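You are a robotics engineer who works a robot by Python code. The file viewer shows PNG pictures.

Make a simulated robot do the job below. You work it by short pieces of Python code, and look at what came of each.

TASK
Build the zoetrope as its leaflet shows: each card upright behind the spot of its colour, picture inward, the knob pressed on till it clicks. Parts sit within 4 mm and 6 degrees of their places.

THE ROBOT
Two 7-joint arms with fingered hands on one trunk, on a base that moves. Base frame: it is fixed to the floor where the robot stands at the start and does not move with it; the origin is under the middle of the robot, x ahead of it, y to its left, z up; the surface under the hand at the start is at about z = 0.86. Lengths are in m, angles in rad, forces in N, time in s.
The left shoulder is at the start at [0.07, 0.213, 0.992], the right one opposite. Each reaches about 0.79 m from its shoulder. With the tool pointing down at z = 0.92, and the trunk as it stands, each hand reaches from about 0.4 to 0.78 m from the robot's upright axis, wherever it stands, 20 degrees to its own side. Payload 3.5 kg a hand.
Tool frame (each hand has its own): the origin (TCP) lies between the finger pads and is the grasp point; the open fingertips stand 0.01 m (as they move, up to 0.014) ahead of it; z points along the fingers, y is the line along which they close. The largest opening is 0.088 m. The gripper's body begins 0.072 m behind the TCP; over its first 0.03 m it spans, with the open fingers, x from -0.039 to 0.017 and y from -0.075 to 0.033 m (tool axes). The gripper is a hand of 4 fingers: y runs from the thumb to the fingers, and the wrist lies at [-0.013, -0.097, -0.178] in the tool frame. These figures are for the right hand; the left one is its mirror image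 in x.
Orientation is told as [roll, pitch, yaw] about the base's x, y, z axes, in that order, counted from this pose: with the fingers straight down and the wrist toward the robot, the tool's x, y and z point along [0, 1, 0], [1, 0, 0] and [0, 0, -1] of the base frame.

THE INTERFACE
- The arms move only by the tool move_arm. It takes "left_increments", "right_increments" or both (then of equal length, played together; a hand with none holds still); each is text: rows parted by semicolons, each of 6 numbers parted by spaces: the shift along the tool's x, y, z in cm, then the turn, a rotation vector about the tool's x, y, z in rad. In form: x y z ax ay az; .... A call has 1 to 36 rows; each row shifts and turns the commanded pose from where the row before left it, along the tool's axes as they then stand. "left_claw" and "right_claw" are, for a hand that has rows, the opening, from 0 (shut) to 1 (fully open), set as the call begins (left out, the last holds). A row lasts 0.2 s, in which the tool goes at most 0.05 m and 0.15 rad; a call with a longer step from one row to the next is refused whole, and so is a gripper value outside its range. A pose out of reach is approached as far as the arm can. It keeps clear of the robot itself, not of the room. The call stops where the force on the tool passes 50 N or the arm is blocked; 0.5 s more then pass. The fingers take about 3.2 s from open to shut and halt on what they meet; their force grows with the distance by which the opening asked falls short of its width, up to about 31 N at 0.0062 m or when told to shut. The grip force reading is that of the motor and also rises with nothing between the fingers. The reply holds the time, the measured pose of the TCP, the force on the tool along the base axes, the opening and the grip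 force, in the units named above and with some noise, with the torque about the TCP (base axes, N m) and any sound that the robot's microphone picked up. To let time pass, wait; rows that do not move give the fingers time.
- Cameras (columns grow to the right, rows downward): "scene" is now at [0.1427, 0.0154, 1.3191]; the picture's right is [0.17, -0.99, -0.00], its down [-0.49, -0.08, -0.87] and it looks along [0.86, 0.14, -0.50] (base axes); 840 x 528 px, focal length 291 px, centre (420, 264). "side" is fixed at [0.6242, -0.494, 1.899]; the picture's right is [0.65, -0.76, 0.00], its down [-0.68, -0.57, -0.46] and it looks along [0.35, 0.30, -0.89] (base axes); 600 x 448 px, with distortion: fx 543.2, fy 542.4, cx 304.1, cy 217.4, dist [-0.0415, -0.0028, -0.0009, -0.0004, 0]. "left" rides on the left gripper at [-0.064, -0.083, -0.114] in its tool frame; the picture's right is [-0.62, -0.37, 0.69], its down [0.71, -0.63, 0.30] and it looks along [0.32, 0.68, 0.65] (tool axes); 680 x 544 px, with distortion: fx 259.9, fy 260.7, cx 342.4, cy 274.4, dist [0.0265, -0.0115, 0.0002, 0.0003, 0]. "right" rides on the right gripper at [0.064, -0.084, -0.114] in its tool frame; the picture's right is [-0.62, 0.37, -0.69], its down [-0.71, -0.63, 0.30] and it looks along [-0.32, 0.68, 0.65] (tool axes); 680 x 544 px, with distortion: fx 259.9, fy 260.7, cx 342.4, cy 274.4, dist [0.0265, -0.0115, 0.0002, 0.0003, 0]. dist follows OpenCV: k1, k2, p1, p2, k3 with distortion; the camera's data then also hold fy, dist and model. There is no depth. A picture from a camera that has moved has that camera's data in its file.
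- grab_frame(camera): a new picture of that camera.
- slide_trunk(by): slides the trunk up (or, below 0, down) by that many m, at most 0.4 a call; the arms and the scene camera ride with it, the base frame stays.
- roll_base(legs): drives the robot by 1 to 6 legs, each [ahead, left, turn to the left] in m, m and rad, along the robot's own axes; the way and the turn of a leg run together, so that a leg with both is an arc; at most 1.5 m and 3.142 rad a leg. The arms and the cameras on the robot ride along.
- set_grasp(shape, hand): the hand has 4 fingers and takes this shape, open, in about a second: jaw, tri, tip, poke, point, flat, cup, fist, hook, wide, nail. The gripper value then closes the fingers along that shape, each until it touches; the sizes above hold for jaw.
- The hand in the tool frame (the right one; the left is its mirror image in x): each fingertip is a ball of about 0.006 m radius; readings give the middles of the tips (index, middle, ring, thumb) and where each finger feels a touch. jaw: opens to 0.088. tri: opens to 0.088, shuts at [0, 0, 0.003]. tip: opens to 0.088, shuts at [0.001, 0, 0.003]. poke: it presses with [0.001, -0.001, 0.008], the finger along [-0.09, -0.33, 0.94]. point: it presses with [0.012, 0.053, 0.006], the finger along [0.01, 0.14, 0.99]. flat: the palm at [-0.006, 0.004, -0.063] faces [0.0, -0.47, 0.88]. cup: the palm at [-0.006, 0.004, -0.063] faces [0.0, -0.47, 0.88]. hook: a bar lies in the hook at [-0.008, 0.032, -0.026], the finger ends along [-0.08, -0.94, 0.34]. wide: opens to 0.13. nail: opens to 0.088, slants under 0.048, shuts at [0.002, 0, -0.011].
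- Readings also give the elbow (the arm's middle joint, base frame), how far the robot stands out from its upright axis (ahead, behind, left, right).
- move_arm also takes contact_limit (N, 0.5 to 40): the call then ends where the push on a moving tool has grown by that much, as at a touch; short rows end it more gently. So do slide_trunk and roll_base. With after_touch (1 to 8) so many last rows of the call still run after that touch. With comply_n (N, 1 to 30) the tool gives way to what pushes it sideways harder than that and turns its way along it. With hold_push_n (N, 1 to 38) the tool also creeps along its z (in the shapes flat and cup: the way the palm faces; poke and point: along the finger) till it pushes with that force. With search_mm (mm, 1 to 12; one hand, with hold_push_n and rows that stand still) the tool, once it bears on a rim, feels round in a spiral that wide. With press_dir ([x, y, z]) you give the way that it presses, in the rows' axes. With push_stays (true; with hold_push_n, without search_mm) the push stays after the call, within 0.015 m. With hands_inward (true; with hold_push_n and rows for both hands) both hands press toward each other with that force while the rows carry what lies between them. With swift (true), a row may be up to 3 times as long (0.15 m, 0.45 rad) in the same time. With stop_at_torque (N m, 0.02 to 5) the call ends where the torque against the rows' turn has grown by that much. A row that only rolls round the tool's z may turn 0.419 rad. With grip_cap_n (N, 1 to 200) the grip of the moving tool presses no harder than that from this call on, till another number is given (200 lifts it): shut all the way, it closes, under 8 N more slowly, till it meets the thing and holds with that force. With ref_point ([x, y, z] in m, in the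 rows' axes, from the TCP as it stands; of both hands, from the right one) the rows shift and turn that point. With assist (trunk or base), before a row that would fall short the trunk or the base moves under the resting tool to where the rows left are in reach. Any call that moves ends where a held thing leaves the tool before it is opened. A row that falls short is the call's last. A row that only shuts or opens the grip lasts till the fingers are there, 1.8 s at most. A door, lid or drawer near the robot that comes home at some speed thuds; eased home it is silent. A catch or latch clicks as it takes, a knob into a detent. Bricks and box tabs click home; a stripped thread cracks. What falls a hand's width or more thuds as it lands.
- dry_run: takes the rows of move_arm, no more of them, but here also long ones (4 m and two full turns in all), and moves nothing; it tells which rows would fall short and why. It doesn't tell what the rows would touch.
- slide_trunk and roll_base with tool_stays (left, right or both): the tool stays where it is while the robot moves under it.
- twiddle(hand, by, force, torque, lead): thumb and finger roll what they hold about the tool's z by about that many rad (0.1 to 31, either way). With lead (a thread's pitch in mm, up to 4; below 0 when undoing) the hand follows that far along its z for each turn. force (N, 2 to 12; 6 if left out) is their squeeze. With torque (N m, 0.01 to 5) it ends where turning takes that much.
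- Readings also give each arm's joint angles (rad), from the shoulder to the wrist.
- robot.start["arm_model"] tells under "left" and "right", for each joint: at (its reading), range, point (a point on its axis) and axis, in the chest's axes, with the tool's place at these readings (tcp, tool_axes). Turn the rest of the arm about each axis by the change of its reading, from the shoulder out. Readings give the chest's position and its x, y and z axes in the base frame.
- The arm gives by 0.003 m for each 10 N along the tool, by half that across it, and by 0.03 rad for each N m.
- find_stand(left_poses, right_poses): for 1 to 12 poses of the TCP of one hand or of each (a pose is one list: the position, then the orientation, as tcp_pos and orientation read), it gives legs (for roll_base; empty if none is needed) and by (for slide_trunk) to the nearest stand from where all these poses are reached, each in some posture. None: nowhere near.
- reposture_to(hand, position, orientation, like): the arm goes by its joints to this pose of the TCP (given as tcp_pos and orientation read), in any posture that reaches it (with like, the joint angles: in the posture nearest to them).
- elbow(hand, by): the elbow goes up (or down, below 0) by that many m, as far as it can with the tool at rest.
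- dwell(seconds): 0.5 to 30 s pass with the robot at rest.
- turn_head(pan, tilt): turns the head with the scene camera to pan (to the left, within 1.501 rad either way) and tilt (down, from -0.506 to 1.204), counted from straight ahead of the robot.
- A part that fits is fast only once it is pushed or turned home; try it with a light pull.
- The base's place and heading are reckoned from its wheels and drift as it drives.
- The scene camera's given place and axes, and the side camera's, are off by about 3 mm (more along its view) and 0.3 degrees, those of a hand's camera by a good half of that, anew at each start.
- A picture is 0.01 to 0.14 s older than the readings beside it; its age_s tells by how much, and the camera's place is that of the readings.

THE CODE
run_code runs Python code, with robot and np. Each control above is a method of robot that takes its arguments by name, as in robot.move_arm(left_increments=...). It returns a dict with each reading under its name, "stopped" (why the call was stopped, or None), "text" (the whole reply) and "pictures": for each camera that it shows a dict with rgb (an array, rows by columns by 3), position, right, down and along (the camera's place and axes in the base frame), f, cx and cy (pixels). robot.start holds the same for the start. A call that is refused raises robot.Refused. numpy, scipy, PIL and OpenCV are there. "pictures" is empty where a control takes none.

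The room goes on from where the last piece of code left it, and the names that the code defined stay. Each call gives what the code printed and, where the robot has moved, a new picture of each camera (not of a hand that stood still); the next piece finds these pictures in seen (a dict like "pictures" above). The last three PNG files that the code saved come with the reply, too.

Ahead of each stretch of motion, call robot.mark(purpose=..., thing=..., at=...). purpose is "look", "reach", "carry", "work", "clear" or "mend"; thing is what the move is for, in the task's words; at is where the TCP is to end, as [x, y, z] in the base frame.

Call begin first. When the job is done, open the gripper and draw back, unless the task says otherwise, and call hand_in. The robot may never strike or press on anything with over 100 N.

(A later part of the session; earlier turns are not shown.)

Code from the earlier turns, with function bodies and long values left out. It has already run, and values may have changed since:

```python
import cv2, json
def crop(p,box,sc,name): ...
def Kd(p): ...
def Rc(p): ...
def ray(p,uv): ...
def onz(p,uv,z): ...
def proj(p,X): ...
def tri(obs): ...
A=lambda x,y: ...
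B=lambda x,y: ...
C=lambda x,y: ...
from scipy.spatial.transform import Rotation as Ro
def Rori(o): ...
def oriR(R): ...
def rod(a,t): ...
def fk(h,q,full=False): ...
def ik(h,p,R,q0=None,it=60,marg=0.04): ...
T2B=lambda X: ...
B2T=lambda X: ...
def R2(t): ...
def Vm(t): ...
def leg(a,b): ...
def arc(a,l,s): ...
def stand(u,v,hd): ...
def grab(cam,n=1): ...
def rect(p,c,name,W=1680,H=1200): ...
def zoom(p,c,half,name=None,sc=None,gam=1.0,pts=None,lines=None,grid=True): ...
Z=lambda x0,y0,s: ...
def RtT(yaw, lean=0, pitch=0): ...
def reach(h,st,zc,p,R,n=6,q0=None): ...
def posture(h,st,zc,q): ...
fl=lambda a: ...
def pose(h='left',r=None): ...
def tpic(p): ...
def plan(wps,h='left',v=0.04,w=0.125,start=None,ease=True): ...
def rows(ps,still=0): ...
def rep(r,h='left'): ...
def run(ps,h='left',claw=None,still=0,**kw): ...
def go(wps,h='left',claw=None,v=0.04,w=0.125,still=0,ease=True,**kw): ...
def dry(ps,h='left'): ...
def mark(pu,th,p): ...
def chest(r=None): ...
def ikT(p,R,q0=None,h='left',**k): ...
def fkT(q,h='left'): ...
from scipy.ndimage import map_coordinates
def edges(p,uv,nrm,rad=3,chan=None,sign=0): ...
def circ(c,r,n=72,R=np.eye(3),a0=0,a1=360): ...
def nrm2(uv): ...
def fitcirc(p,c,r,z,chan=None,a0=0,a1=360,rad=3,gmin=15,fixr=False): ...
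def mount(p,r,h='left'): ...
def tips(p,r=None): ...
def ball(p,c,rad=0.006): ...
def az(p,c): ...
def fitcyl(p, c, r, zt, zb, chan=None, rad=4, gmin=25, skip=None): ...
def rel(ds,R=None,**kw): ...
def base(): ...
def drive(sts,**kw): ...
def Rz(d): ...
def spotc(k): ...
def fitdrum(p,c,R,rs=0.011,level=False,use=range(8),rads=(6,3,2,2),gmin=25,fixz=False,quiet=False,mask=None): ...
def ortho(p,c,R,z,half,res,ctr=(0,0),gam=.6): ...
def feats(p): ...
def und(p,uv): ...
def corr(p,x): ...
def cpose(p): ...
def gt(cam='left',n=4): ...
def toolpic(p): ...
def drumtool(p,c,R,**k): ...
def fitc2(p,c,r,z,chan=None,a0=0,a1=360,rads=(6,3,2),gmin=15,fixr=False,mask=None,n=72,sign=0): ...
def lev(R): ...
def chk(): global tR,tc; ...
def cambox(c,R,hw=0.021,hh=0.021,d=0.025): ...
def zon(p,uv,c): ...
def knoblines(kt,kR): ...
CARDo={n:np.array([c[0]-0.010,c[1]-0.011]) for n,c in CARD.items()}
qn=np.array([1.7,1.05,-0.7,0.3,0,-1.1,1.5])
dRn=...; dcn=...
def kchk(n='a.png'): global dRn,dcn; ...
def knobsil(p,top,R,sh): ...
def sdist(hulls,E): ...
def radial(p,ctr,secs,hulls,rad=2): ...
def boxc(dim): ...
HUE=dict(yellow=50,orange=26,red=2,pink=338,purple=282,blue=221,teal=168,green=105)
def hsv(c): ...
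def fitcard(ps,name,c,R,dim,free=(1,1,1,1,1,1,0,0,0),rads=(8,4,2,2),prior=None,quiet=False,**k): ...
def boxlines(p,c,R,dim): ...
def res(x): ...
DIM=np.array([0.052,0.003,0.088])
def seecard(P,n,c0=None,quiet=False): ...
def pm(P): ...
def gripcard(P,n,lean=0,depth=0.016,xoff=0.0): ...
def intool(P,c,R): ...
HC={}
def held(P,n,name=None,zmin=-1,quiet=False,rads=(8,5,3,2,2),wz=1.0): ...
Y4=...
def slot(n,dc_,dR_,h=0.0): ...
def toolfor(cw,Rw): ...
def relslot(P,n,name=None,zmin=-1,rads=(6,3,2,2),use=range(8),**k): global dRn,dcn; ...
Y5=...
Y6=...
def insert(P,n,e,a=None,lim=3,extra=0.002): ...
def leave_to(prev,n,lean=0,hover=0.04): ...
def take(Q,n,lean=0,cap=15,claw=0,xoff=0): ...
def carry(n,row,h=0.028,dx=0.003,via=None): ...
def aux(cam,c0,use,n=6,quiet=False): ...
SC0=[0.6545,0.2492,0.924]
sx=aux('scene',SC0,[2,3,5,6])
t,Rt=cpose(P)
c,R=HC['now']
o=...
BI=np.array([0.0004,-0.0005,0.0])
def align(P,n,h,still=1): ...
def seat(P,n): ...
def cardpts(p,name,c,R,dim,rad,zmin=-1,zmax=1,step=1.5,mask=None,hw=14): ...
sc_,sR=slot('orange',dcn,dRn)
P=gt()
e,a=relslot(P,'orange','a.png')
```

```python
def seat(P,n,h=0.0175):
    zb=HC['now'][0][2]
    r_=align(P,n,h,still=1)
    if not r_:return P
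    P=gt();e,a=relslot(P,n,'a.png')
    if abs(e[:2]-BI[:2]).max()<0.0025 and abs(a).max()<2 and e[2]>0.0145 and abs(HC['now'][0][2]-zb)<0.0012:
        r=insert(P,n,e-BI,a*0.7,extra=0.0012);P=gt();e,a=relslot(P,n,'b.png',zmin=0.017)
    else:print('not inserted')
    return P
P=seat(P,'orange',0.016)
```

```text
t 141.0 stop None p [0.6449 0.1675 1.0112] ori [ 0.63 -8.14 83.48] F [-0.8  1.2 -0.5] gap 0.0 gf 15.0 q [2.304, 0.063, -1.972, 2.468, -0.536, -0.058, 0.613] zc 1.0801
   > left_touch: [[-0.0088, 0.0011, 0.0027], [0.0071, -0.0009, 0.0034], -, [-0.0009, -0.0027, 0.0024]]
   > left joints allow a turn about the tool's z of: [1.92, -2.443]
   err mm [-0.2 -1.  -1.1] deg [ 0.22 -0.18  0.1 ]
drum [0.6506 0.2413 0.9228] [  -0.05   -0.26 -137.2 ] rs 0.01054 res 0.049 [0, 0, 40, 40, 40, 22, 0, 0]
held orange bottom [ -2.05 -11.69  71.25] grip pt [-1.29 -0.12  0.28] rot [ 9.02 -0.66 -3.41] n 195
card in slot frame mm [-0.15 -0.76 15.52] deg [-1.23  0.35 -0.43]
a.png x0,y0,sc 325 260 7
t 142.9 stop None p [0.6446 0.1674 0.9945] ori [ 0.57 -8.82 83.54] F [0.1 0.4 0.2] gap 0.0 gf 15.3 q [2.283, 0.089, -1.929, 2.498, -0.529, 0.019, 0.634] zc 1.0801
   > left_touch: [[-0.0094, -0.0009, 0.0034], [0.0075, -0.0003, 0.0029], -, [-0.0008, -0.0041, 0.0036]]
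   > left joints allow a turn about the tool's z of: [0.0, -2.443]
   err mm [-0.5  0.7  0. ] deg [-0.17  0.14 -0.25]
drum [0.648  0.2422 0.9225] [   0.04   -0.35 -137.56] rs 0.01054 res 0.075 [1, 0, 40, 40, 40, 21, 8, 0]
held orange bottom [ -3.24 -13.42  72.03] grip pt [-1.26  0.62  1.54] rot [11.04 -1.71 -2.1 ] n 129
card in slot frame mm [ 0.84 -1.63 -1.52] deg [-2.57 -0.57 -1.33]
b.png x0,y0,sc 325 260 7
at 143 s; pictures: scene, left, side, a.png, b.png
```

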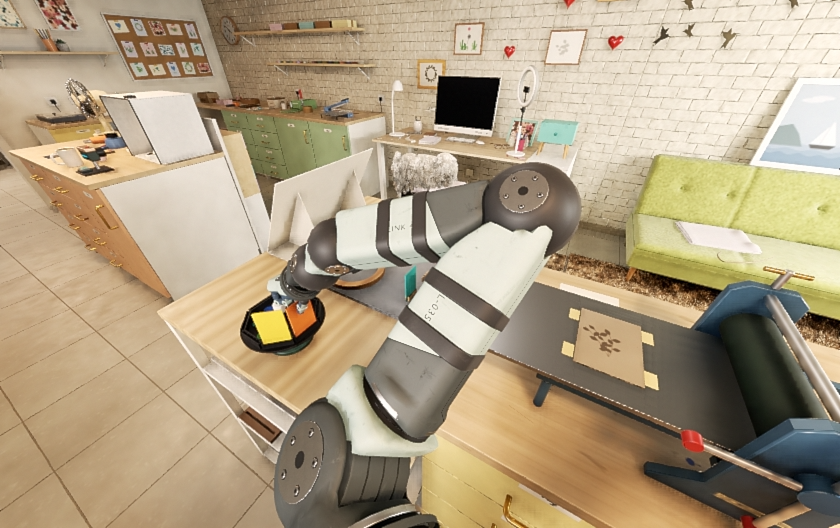

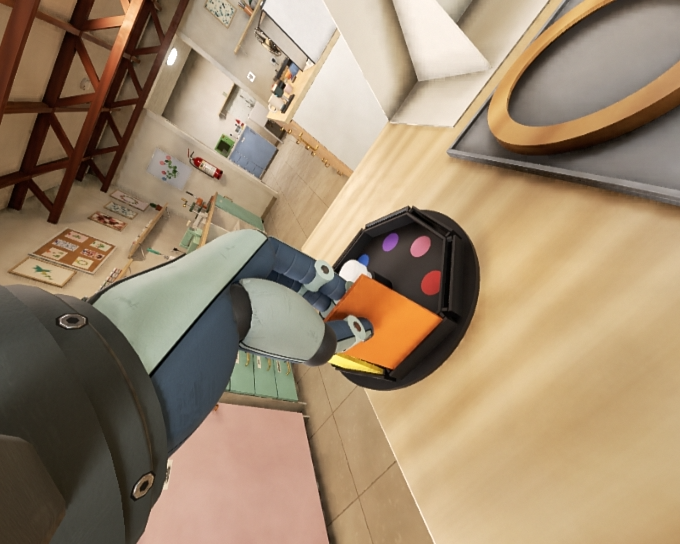

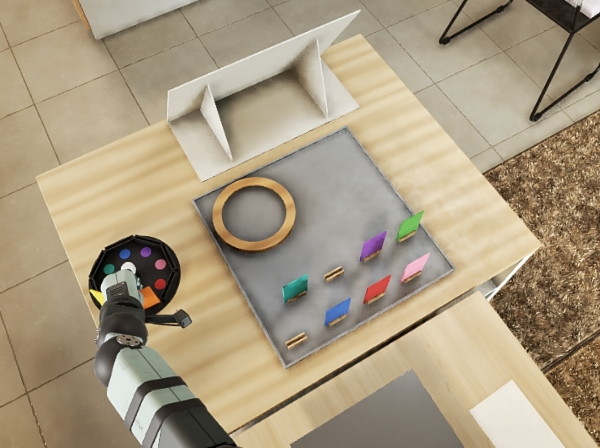

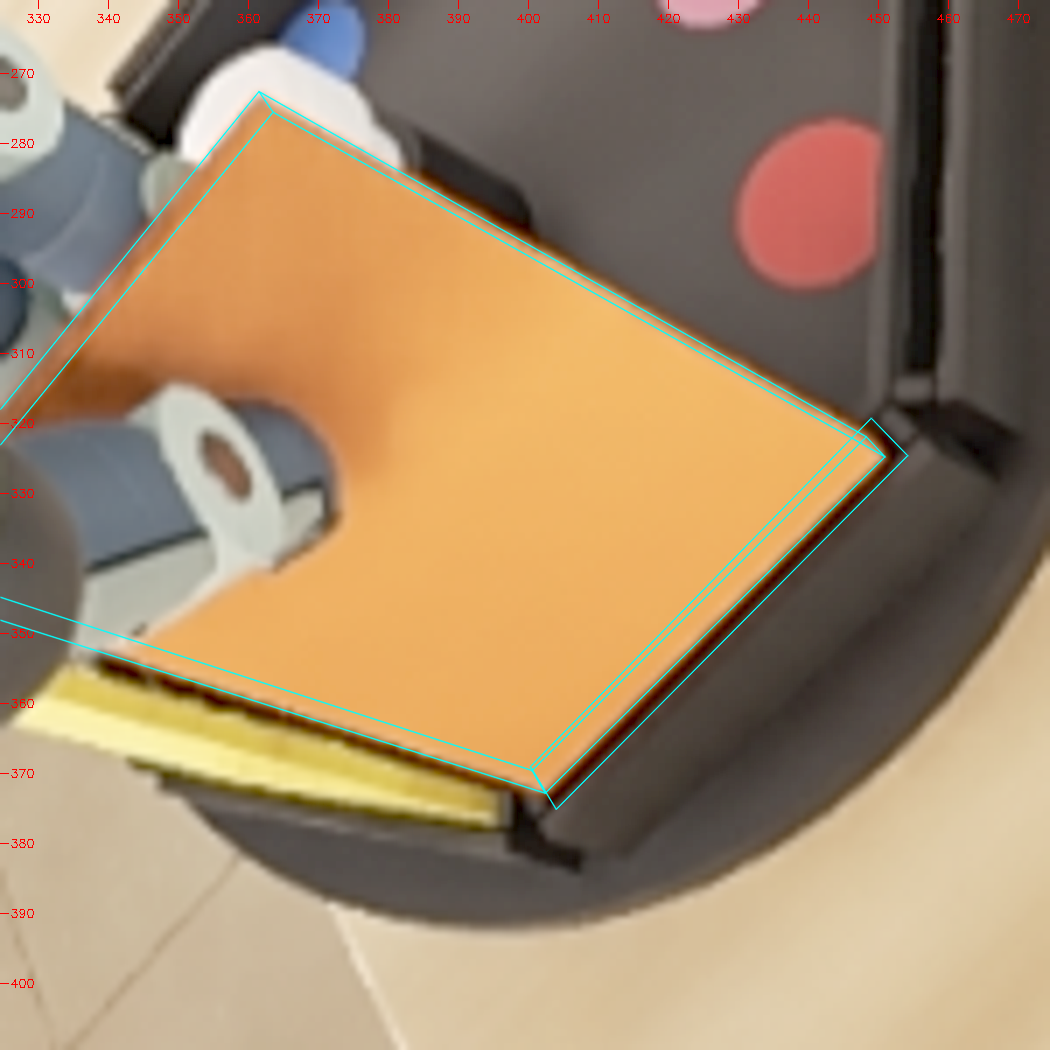

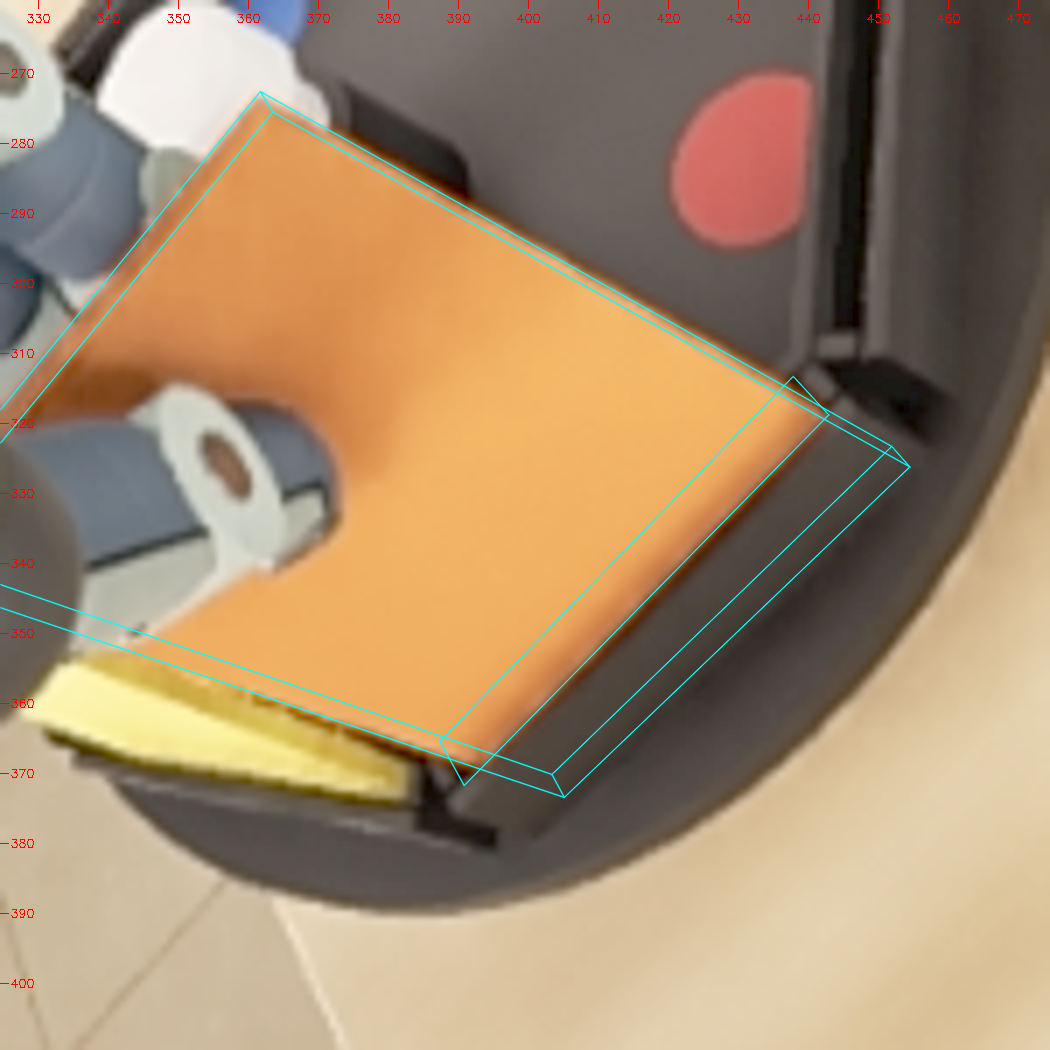

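```python
for lean in (0,5,10):print(lean,ikT(*gripcard(None,'red',lean),q0=qn))
lean=[l for l in (0,4,8,12) if (lambda o:o[1]<1e-3 and o[0][3]>0.45)(ikT(*gripcard(None,'red',l),q0=qn))][0]
Pa,Q=leave_to('orange','red',lean)
if Q:r=take(Q,'red',lean,cap=8)
```

```text
0 (array([ 1.9925,  0.3696, -0.841 ,  0.8297,  0.0667, -1.1889,  1.4552]), np.float64(1.6857671530316087e-05))
5 (array([ 2.0523,  0.3206, -0.8293,  0.9813,  0.1102, -1.0401,  1.4777]), np.float64(1.5162158104635058e-05))
10 (array([ 2.1037,  0.2853, -0.8084,  1.1075,  0.1539, -0.9006,  1.5042]), np.float64(1.6156643607120502e-05))
t 144.3 stop None p [0.6446 0.1673 0.9947] ori [ 0.57 -8.82 83.54] F [-0.3 -0.1  0.6] gap 0.0218 gf 0.0 q [2.283, 0.089, -1.929, 2.498, -0.529, 0.019, 0.634] zc 1.0801
   > left_mean force: [-0.06, -0.08, 0.23]
   > right_mean force: [0.22, 0.11, -0.07]
   > left joints allow a turn about the tool's z of: [0.0, -2.443]
t 147.7 stop None p [ 1.0374 -0.0132  0.9805] ori [-0.06 -0.23 89.55] F [-0.8  0.2 -0.1] gap 0.0225 gf 0.0 q [2.044, 0.377, -1.044, 0.77, -0.391, -1.255, 1.777] zc 1.0803
   > left joints allow a turn about the tool's z of: [2.094, -0.175]
   err mm [1.5 1.2 1.3] deg [ 0.23 -0.06  0.26]
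elbow [ 0.7364 -0.1652  1.1895]
red [ 1.0371 -0.0157  0.8642] [ 0.33  0.   -0.67] [52.  3. 88.] n [90] res 0.056
to grip [-0.001  -0.0033 -0.0409]
t 149.4 stop None p [ 1.0364 -0.0162  0.9379] ori [-0.06 -0.23 89.55] F [-0.3 -0.3 -0.4] gap 0.0225 gf 0.1 q [1.984, 0.349, -1.021, 0.852, -0.37, -1.157, 1.801] zc 1.0803
   > left joints allow a turn about the tool's z of: [2.094, -0.349]
   err mm [-0.1  0.3 -1.7] deg [ 0.23 -0.06  0.23]
red [ 1.0358 -0.0158  0.865 ] [ 0.29 -0.   -0.51] [52.  3. 88.] n [93] res 0.084
left [0.0011 0.0002 0.0003]
t 151.8 stop None p [ 1.0363 -0.0162  0.9378] ori [-0.06 -0.23 89.55] F [-0.9 -0.4 -0.6] gap 0.0001 gf 7.9 q [1.984, 0.349, -1.021, 0.852, -0.37, -1.157, 1.801] zc 1.0803
   > left_mean force: [0.0, 0.1, 0.13]
   > left_touch: [[-0.008, -0.0007, 0.0044], [0.0069, 0.0003, 0.0032], -, [0.0, -0.003, 0.0035]]
   > right_mean force: [-0.15, -0.24, -0.12]
   > left joints allow a turn about the tool's z of: [2.094, -0.349]
   err mm [-0.1 -0.1 -0.1] deg [0. 0. 0.]
[[-0.0085, 0.0036, 0.0033], [0.0073, 0.0037, 0.0026], [0.0213, -0.0059, -0.0545], [-0.0002, -0.0078, 0.0022]]
held red bottom [-1.23 -1.36 74.12] grip pt [-0.29  0.18  2.48] rot [ 1.35 -0.03  0.93] n 108
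at 152 s; pictures: scene, left, side
```

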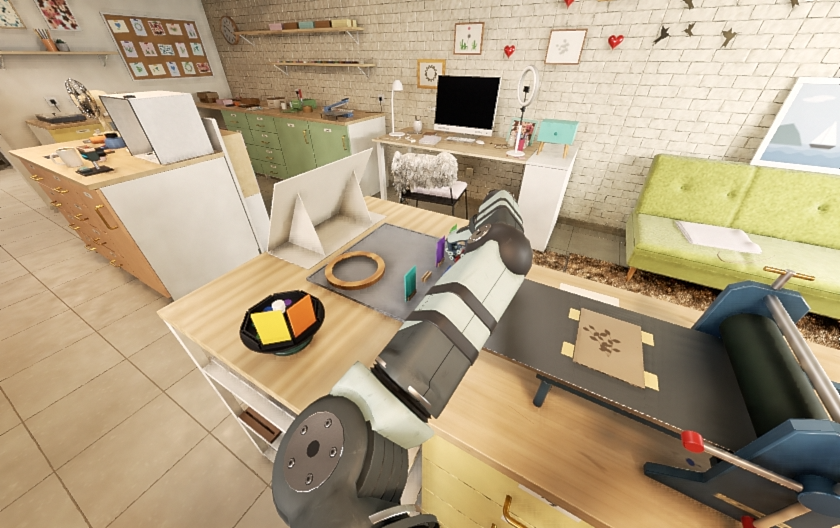

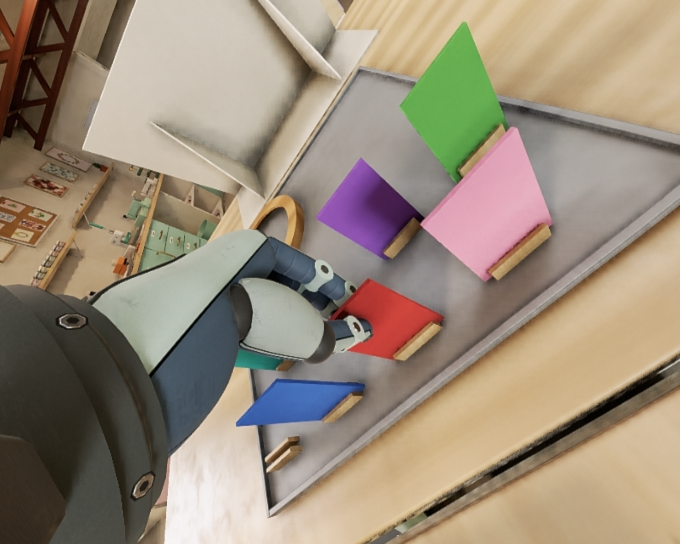

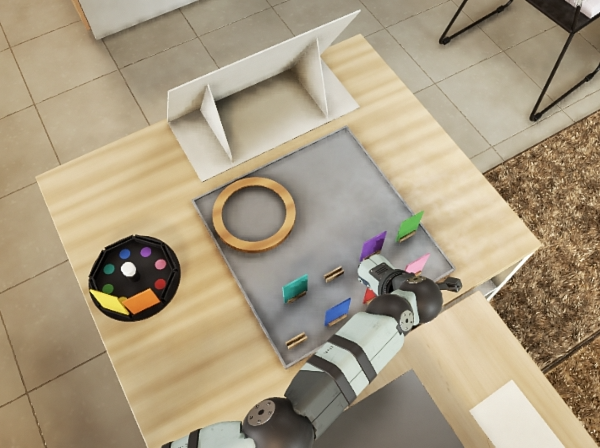

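```python
Pq=gt()
for n in('pink','green'):seecard(Pq,n,[*(CARDo[n]+[-0.005,0.004]),0.8646])
P=carry('red',2)
if P:e,a=relslot(P,'red','a.png')
```

```text
pink [ 1.1252 -0.0182  0.8654] [-0.39 -0.   -0.84] [52.  3. 88.] n [176] res 0.07
green [1.1707 0.062  0.865 ] [-0.47  0.   -0.59] [52.  3. 88.] n [185] res 0.061
t 156.2 stop None p [0.6986 0.1911 1.0264] ori [  0.06   0.23 132.18] F [-0.2 -0.6 -0.8] gap 0.0001 gf 7.5 q [2.293, 0.264, -1.789, 1.878, -0.471, -0.885, 1.607] zc 1.0794
   > left_touch: [[-0.0086, 0.0007, 0.0032], [0.0072, 0.0002, 0.0029], -, [-0.0014, -0.0033, 0.0029]]
   > left joints allow a turn about the tool's z of: [2.443, -2.094]
   err mm [-0.5  1.9  1.2] deg [-0.21  0.11 -0.34]
elbow [ 0.6919 -0.1626  1.2692]
drum [0.6499 0.2411 0.9228] [  -0.04   -0.07 -137.62] rs 0.01055 res 0.055 [6, 0, 10, 40, 40, 40, 31, 0]
held red bottom [-1.02 -3.99 73.46] grip pt [-0.7 -0.3  1.9] rot [3.09 0.48 0.03] n 174
card in slot frame mm [ 5.73  0.75 28.81] deg [-3.14  0.73 -0.45]
a.png x0,y0,sc 325 260 7
at 156 s; pictures: scene, left, side, a.png
```

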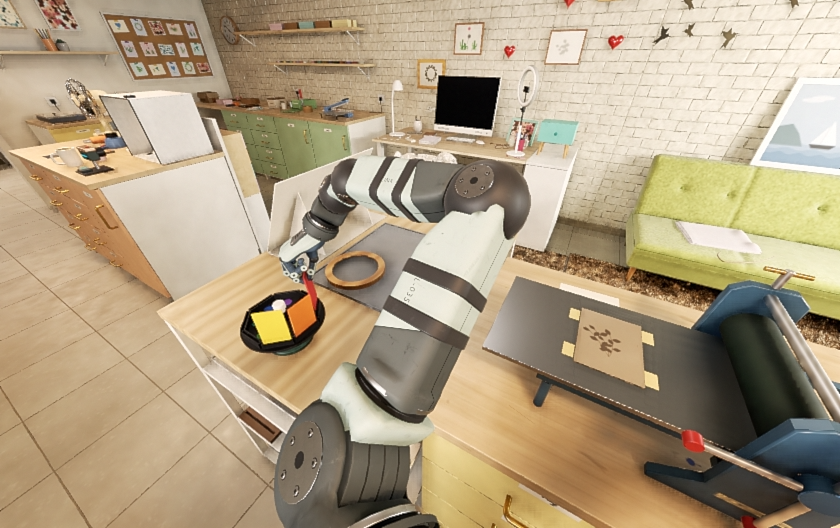

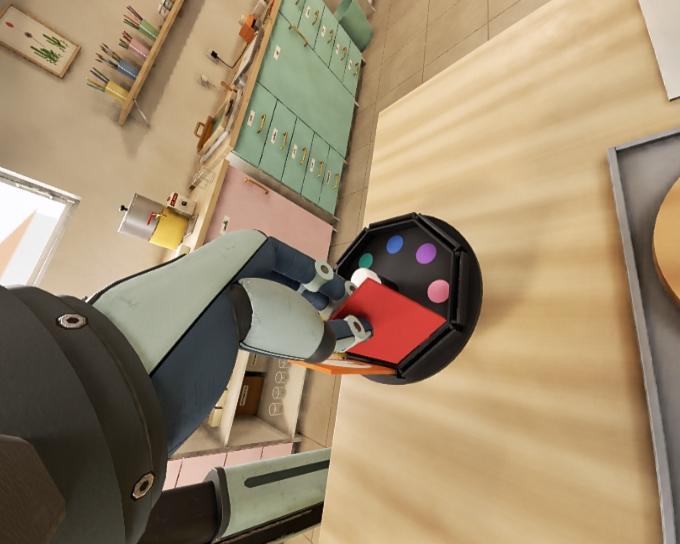

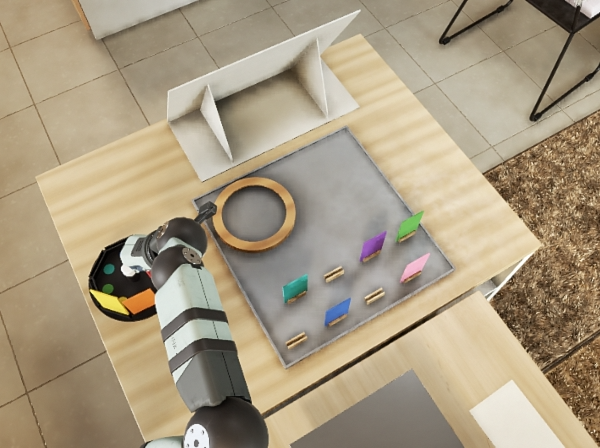

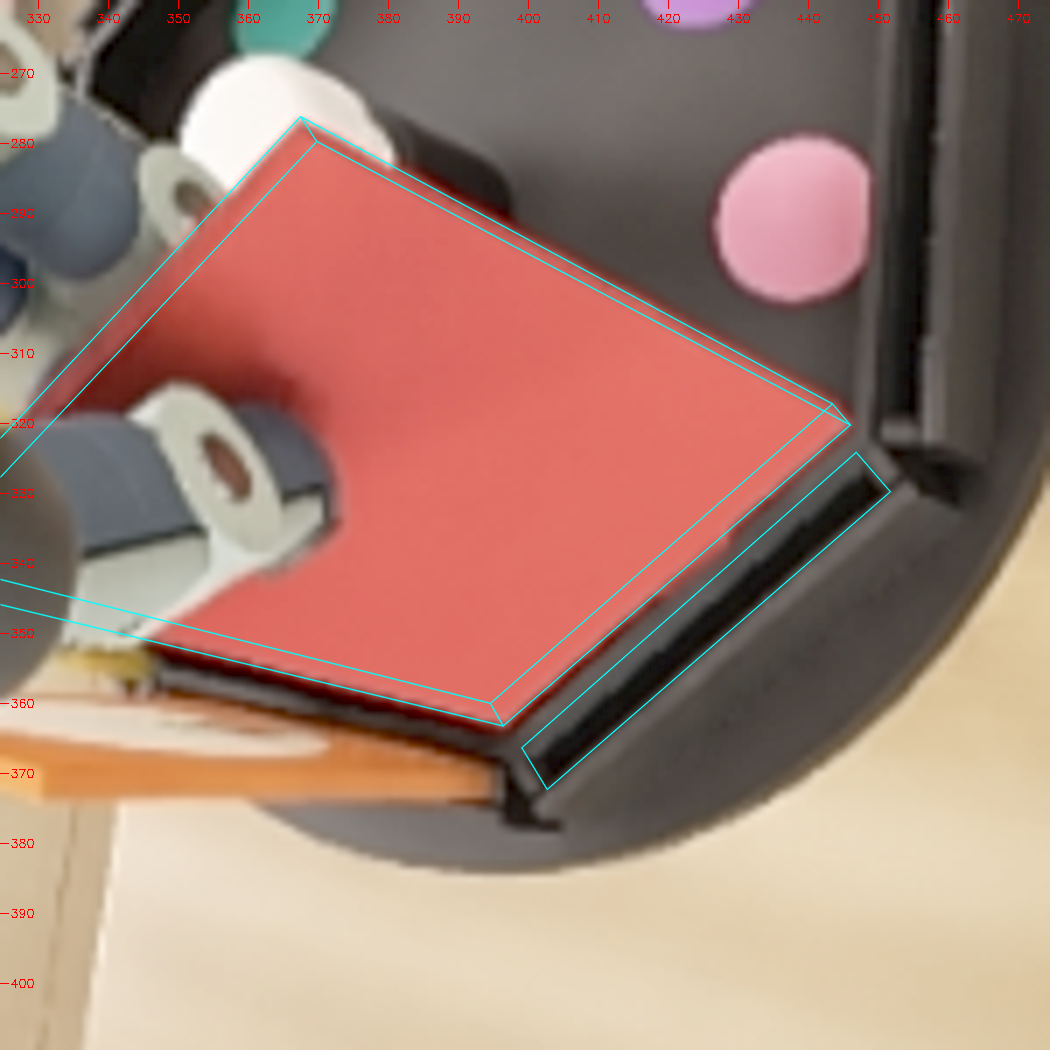

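```python
BI=np.array([0.0003,-0.0004,0.0])
P=seat(P,'red',0.017)
```

```text
t 157.3 stop None p [0.6976 0.1829 1.0123] ori [ -0.52  -2.98 132.64] F [ 0.1 -0.2  0.8] gap 0.0001 gf 8.3 q [2.224, 0.23, -1.745, 1.93, -0.443, -0.848, 1.639] zc 1.0794
   > left_touch: [[-0.0082, -0.0002, 0.0026], [0.0063, 0.0, 0.0023], -, [-0.0018, -0.0027, 0.0029]]
   > left joints allow a turn about the tool's z of: [2.618, -1.571]
   err mm [-1.1 -2.4 -1.2] deg [-0.02  0.19  0.13]
drum [0.6483 0.2406 0.923 ] [   0.13   -0.21 -137.55] rs 0.01053 res 0.063 [0, 5, 0, 40, 40, 40, 26, 0]
held red bottom [-1.02 -3.95 73.94] grip pt [-0.6   0.15  2.41] rot [3.42 0.4  0.08] n 174
card in slot frame mm [ 0.46 -0.27 15.78] deg [-0.34  0.27  0.  ]
a.png x0,y0,sc 325 260 7
t 158.8 stop stopped in row 5 (left hand): the force on the tool changed by as much as was asked; the commanded pose now lies on the row's line, as far along as the tool got p [0.6995 0.1826 1.0082] ori [ -0.52  -2.98 132.58] F [ 0.1 -0.7  1.1] gap 0.0001 gf 7.8 q [2.22, 0.232, -1.731, 1.934, -0.438, -0.84, 1.648] zc 1.0794
   > left_touch: [[-0.0076, 0.0003, 0.0025], [0.0075, 0.0003, 0.0026], -, [-0.0003, -0.0027, 0.0032]]
   > left joints allow a turn about the tool's z of: [2.618, -1.571]
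   > stopped in row 5 (left hand): the force on the tool changed by as much as was asked; the commanded pose now lies on the row's line, as far along as the tool got
   err mm [ 1.9  0.2 12.9] deg [-0.31 -0.02 -0.06]
drum [0.6484 0.2407 0.9229] [   1.34    0.77 -137.3 ] rs 0.01053 res 0.061 [0, 2, 0, 40, 40, 40, 25, 1]
held red bottom [-1.36 -4.34 74.42] grip pt [-0.48  0.63  2.94] rot [4.12 0.03 0.12] n 110
card in slot frame mm [ 0.98 -2.6  12.76] deg [-2.59 -0.04 -0.45]
b.png x0,y0,sc 325 260 7
at 159 s; pictures: scene, left, side, a.png, b.png
```

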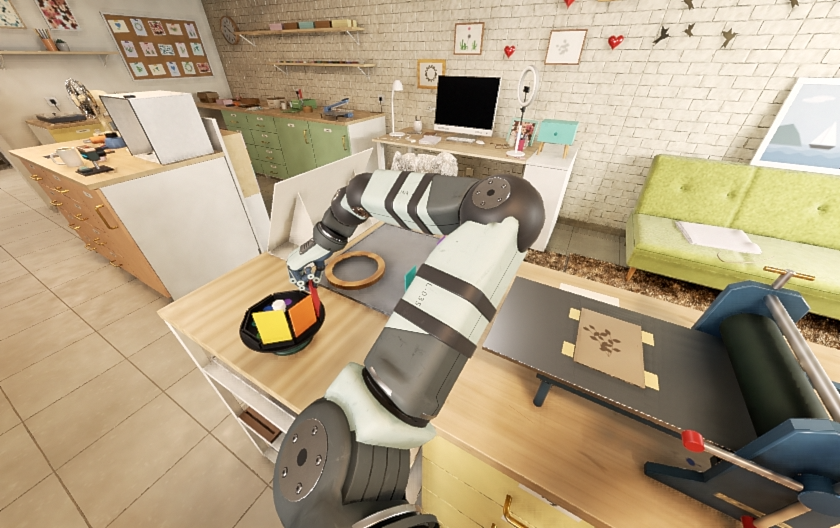

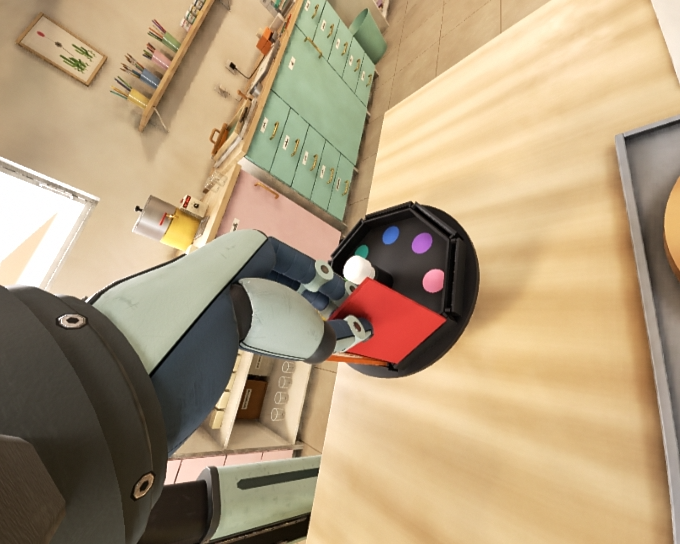

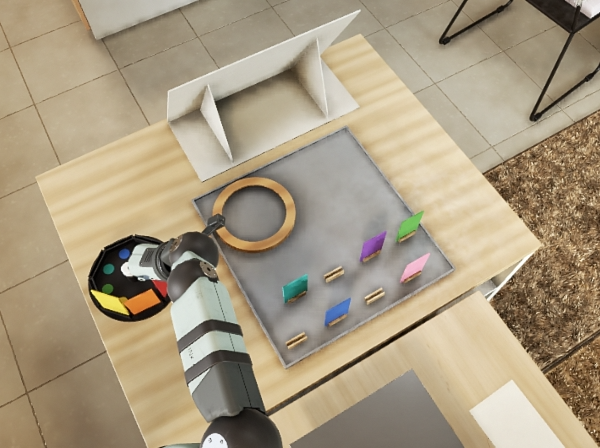

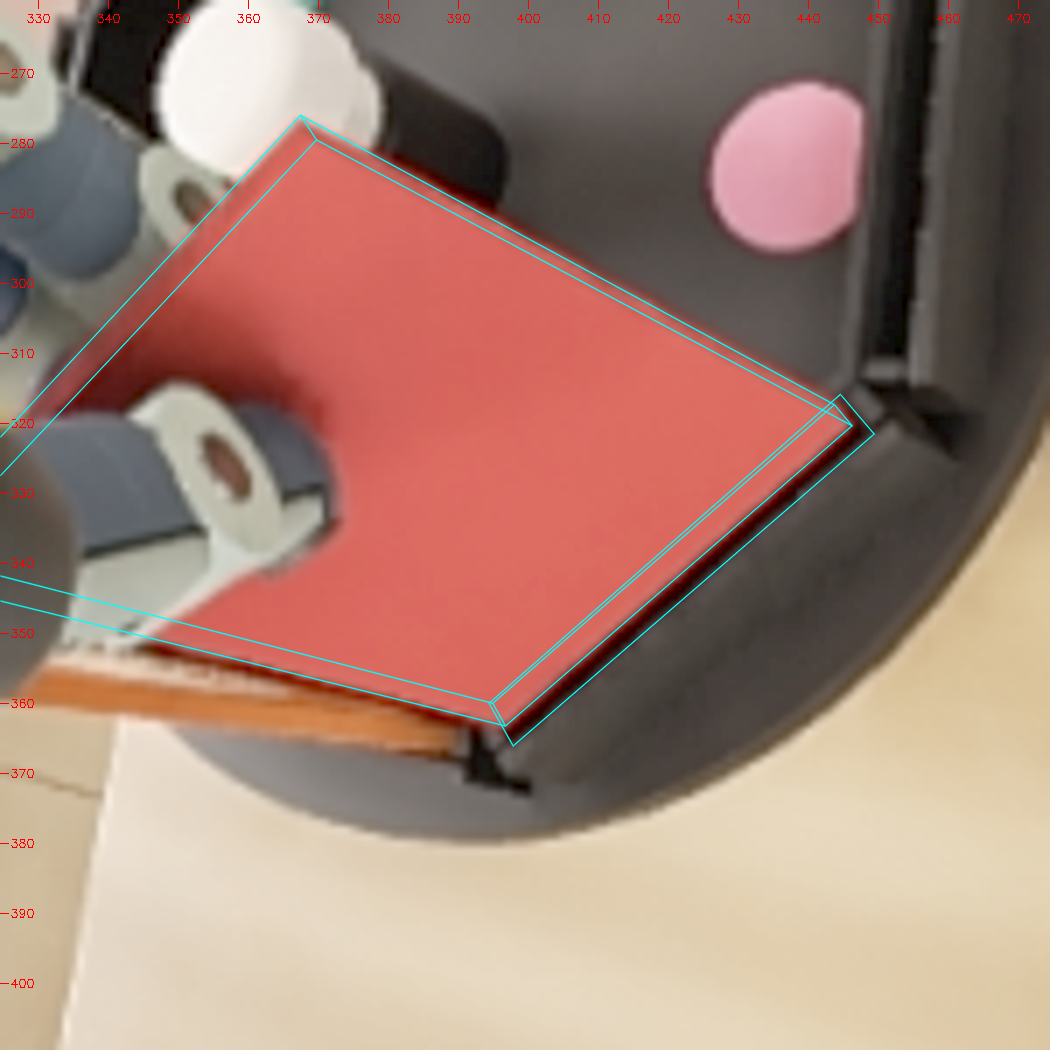

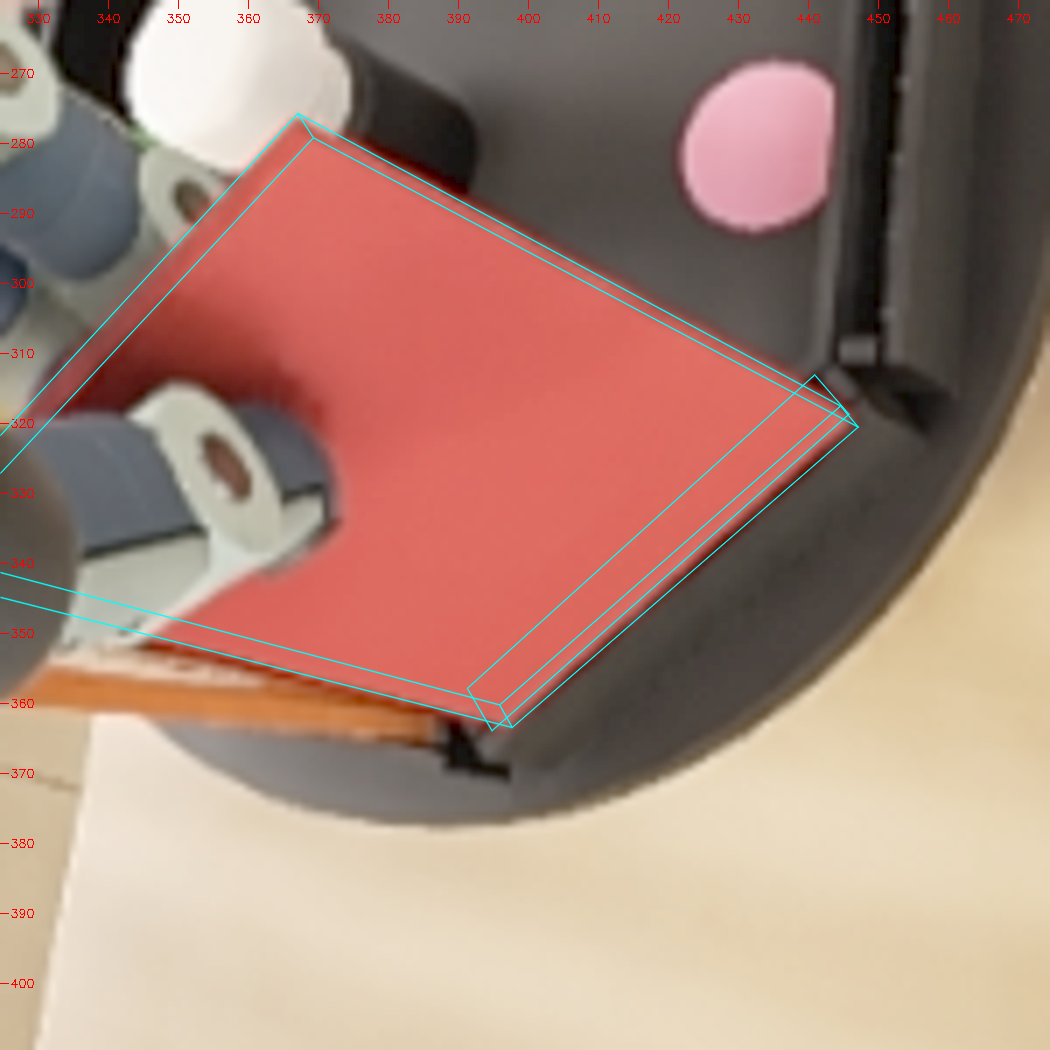

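```python
sc_,sR=slot('red',dcn,lev(dRn)@dRn)
r=rel([sR@[-0.0004,0.0017,0.0008]],still=1)
P=gt();e,a=relslot(P,'red','a.png')
```

```text
t 159.5 stop None p [0.6978 0.1823 1.0091] ori [ -0.4   -2.98 132.58] F [-0.6 -0.2 -0.1] gap 0.0001 gf 7.8 q [2.22, 0.232, -1.735, 1.937, -0.438, -0.838, 1.642] zc 1.0794
   > left_touch: [[-0.0082, 0.0004, 0.0025], [0.0064, 0.0004, 0.0031], -, [-0.0009, -0.0037, 0.0025]]
   > left joints allow a turn about the tool's z of: [2.618, -1.571]
   err mm [-0.3 -1.3  0.1] deg [-0.08  0.08  0.01]
drum [0.6483 0.2404 0.9238] [   1.21    0.59 -137.7 ] rs 0.01053 res 0.061 [0, 2, 0, 40, 40, 40, 25, 1]
held red bottom [-1.61 -4.9  74.35] grip pt [-0.65  0.37  2.89] rot [ 4.34 -0.07  1.26] n 174
card in slot frame mm [ 0.67 -1.96 12.43] deg [-2.55 -0.05 -1.1 ]
a.png x0,y0,sc 325 260 7
at 159 s; pictures: scene, side, a.png
```

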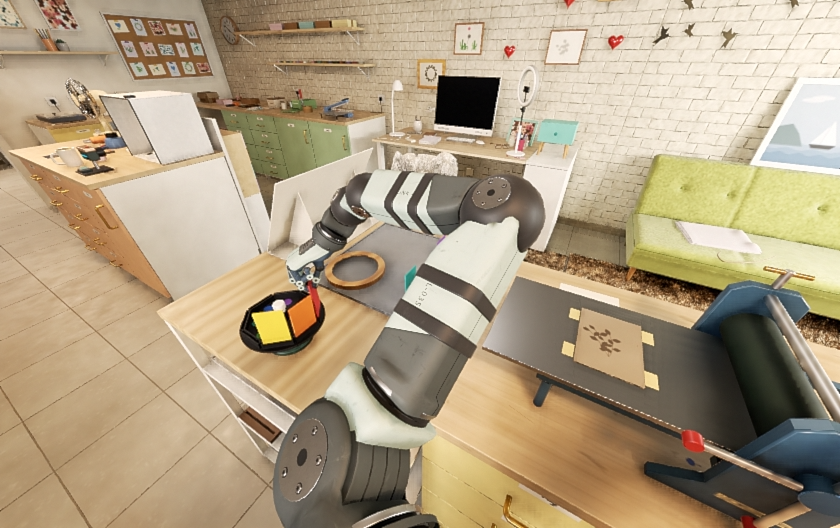

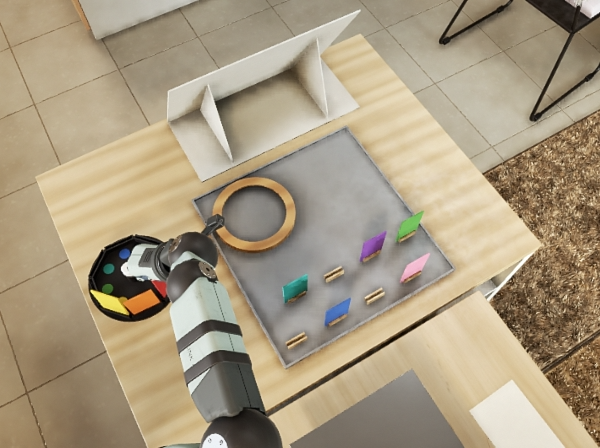

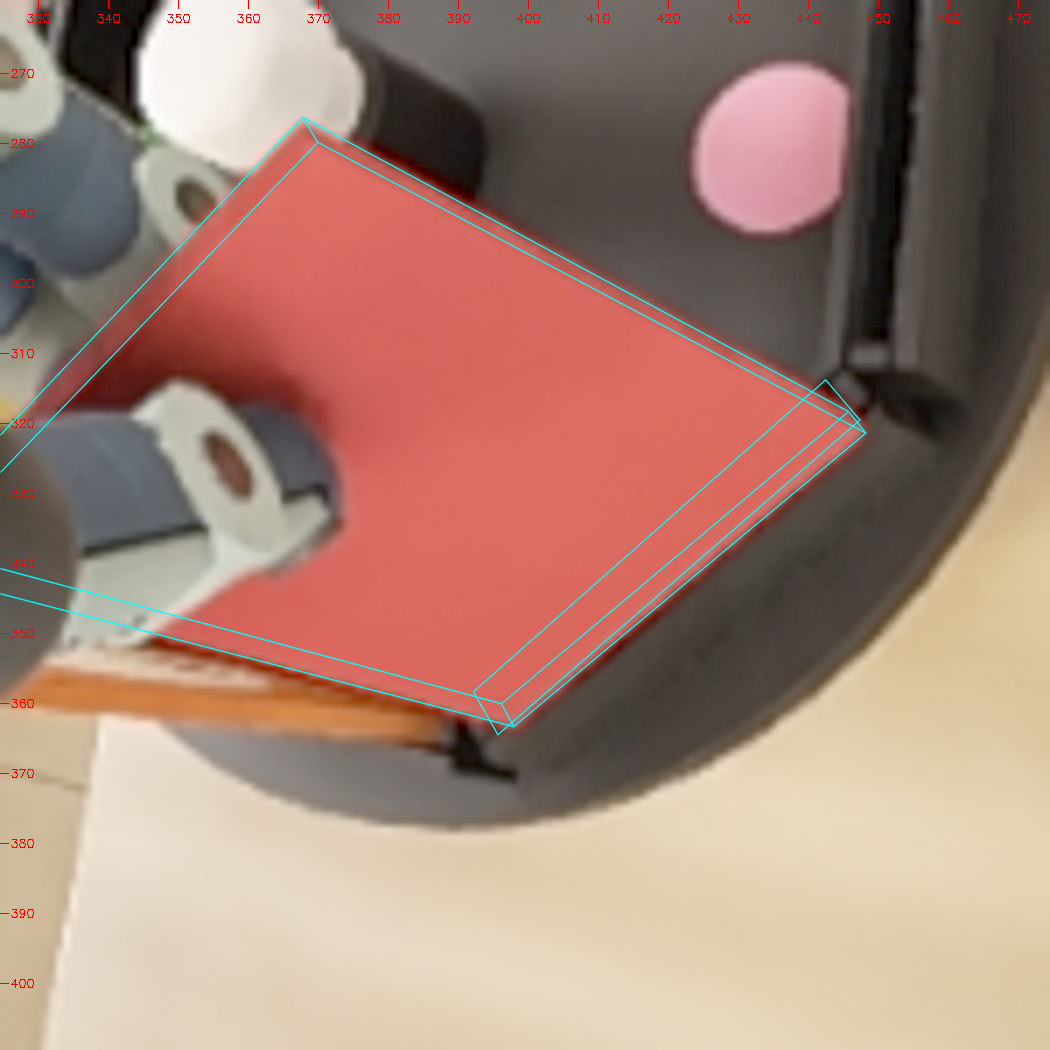

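```python
mark('mend','red card',pose()[0]-[0,0,0.012])
r=rel([sR@[0,0.0007,0.0025]],R=Rz(0.6)@pose()[1],still=1)
P=gt();e,a=relslot(P,'red','a.png')
```

```text
t 160.0 stop None p [0.696  0.1837 1.013 ] ori [ -0.92  -2.81 133.1 ] F [-0.5  0.8 -0.3] gap 0.0001 gf 7.9 q [2.227, 0.229, -1.742, 1.937, -0.436, -0.843, 1.648] zc 1.0794
   > left_touch: [[-0.008, -0.0001, 0.0032], [0.0077, 0.0002, 0.003], -, [-0.0008, -0.0029, 0.0032]]
   > left joints allow a turn about the tool's z of: [2.618, -1.571]
   err mm [-1.3  1.   1.4] deg [ 0.23 -0.49 -0.11]
drum [0.6469 0.2418 0.9235] [   0.24   -0.16 -137.37] rs 0.01053 res 0.061 [0, 2, 0, 40, 40, 40, 24, 1]
held red bottom [-3.77 -4.72 73.56] grip pt [-0.84 -0.36  2.09] rot [ 3.58 -1.66  1.77] n 175
card in slot frame mm [ 2.34 -1.31 14.9 ] deg [-0.69 -2.09 -1.46]
a.png x0,y0,sc 325 260 7
at 160 s; pictures: scene, side, a.png
```

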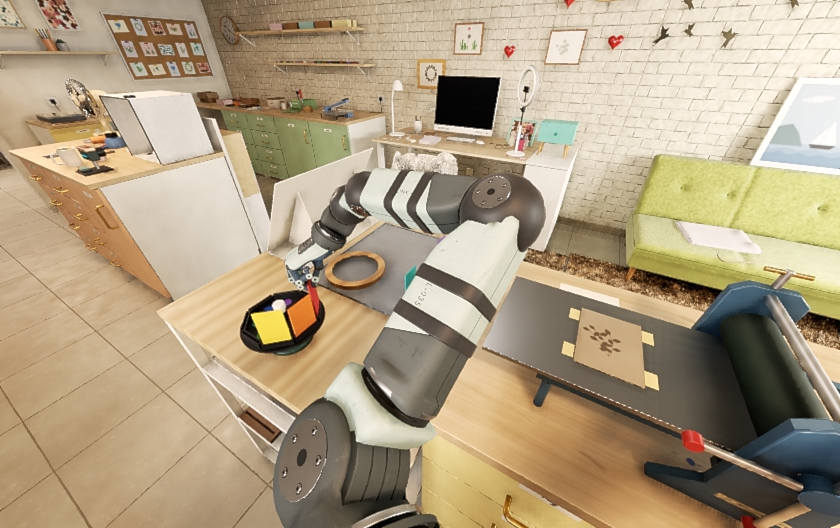

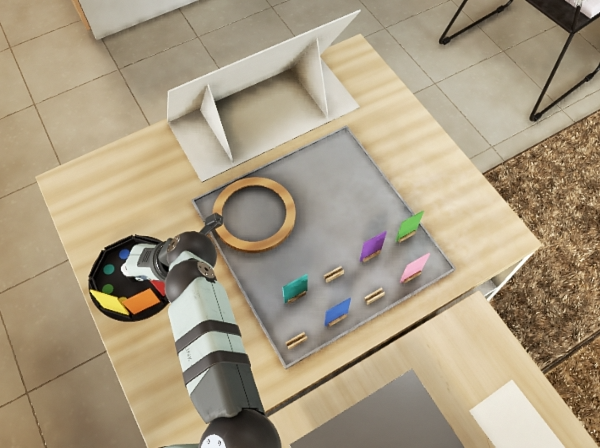

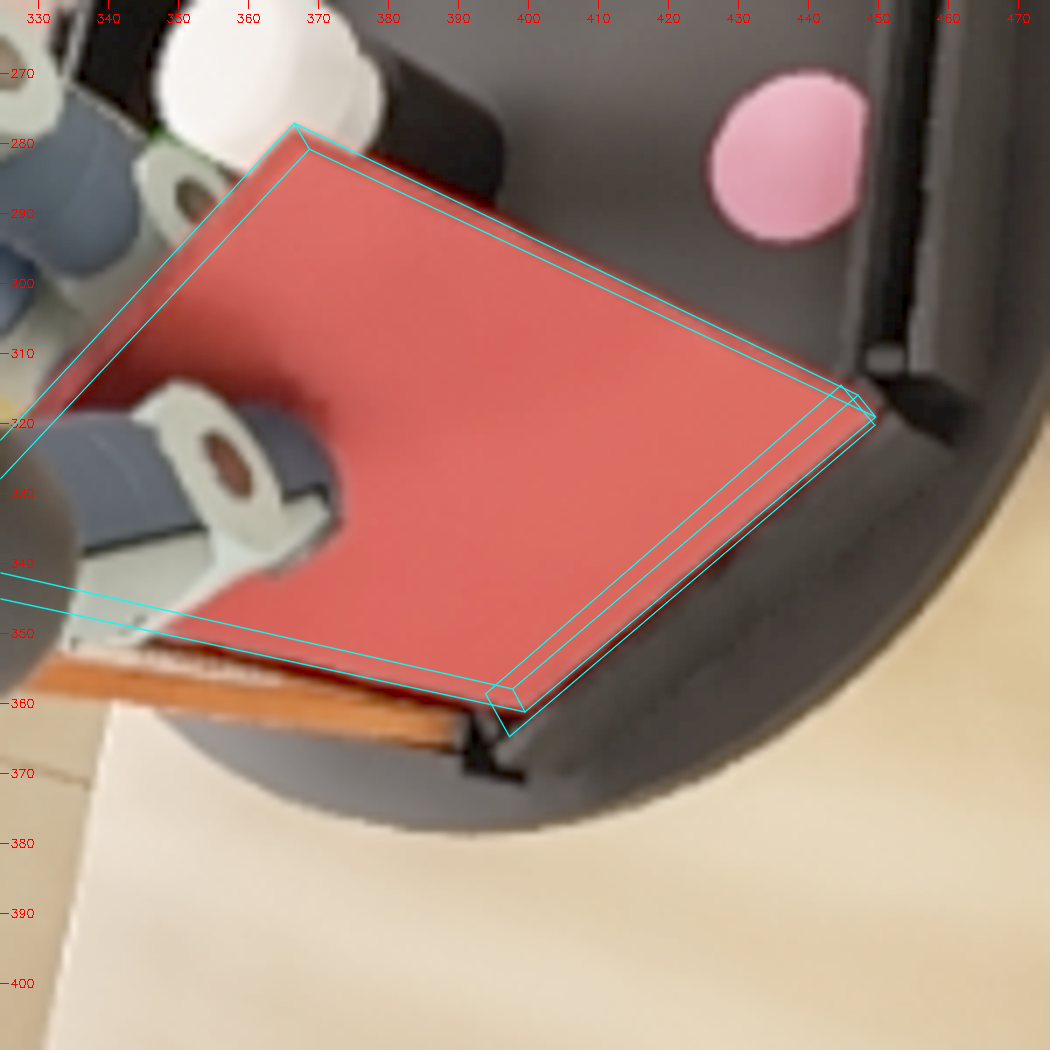

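```python
def align(P,n,h,still=1,pre=0.004):
    cw,Rw=slot(n,dcn,dRn,h);pt,Rn=toolfor(cw+Rw@BI,Rw);t,Rt=cpose(P)
    ps=plan([(pt+[0,0,pre],Rn)],start=(t,Rt),v=0.014,w=0.1)+[(pt+[0,0,pre/2],Rn),(pt,Rn)]
    d=robot.dry_run(left_increments=rows(ps+[(pt-[0,0,h],Rn)]))
    if 'every row' not in d['text']:print(d['text']);return None
    return run(ps,still=still)
def seat(P,n,h=0.017,pre=0.004):
    zb=HC['now'][0][2]
    if not align(P,n,h,still=1,pre=pre):return P
    P=gt();e,a=relslot(P,n,'a.png')
    if abs(e[:2]-BI[:2]).max()<0.002 and abs(a).max()<2 and e[2]>0.0142 and abs(HC['now'][0][2]-zb)<0.0012:
        r=insert(P,n,e-BI,a*[0,0,1]*(abs(a[2])>0.9),extra=0.0012,lim=2.5);P=gt();e,a=relslot(P,n,'b.png',zmin=0.017 if r['stopped'] is None else -1)
    else:print('not inserted')
    return P
BI=np.array([0.0002,-0.0002,0.0])
P=seat(P,'red',0.016,0.003)
```

```text
t 161.2 stop None p [0.6972 0.1848 1.0131] ori [  1.15  -3.44 134.7 ] F [-0.6  1.  -0.5] gap 0.0001 gf 8.4 q [2.229, 0.255, -1.731, 1.89, -0.433, -0.909, 1.66] zc 1.0794
   > left_touch: [[-0.0076, -0.0003, 0.0022], [0.0072, -0.0004, 0.0029], -, [-0.0011, -0.003, 0.003]]
   > left joints allow a turn about the tool's z of: [2.618, -2.269]
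   err mm [ 1.7 -1.  -0. ] deg [-0.05 -0.07  0.25]
drum [0.6477 0.242  0.9233] [   0.16    0.01 -137.37] rs 0.01055 res 0.053 [0, 5, 0, 40, 40, 40, 27, 4]
held red bottom [-3.64 -4.43 74.42] grip pt [-0.59  0.39  2.99] rot [ 3.95 -1.77  1.89] n 170
card in slot frame mm [ 0.87  0.34 14.73] deg [-0.41 -0.25  0.1 ]
a.png x0,y0,sc 325 260 7
t 163.1 stop None p [0.6973 0.1841 0.9966] ori [  1.15  -3.44 134.7 ] F [-1.1 -0.2 -0.5] gap 0.0001 gf 8.1 q [2.213, 0.264, -1.696, 1.911, -0.422, -0.873, 1.677] zc 1.0794
   > left_touch: [[-0.0077, -0.0002, 0.0023], [0.007, -0.0004, 0.0038], -, [-0.0009, -0.0033, 0.0024]]
   > left joints allow a turn about the tool's z of: [2.618, -1.571]
   err mm [ 0.2  0.1 -0.6] deg [0. 0. 0.]
drum [0.6479 0.241  0.9225] [   0.24   -0.08 -136.71] rs 0.01052 res 0.056 [0, 0, 0, 40, 40, 40, 26, 5]
held red bottom [-4.27 -5.04 73.99] grip pt [-0.74  0.19  2.61] rot [ 4.3  -2.12  0.93] n 111
card in slot frame mm [ 0.04 -1.13  0.36] deg [-0.8  -0.61  0.35]
b.png x0,y0,sc 325 260 7
at 163 s; pictures: scene, left, side, a.png, b.png
```

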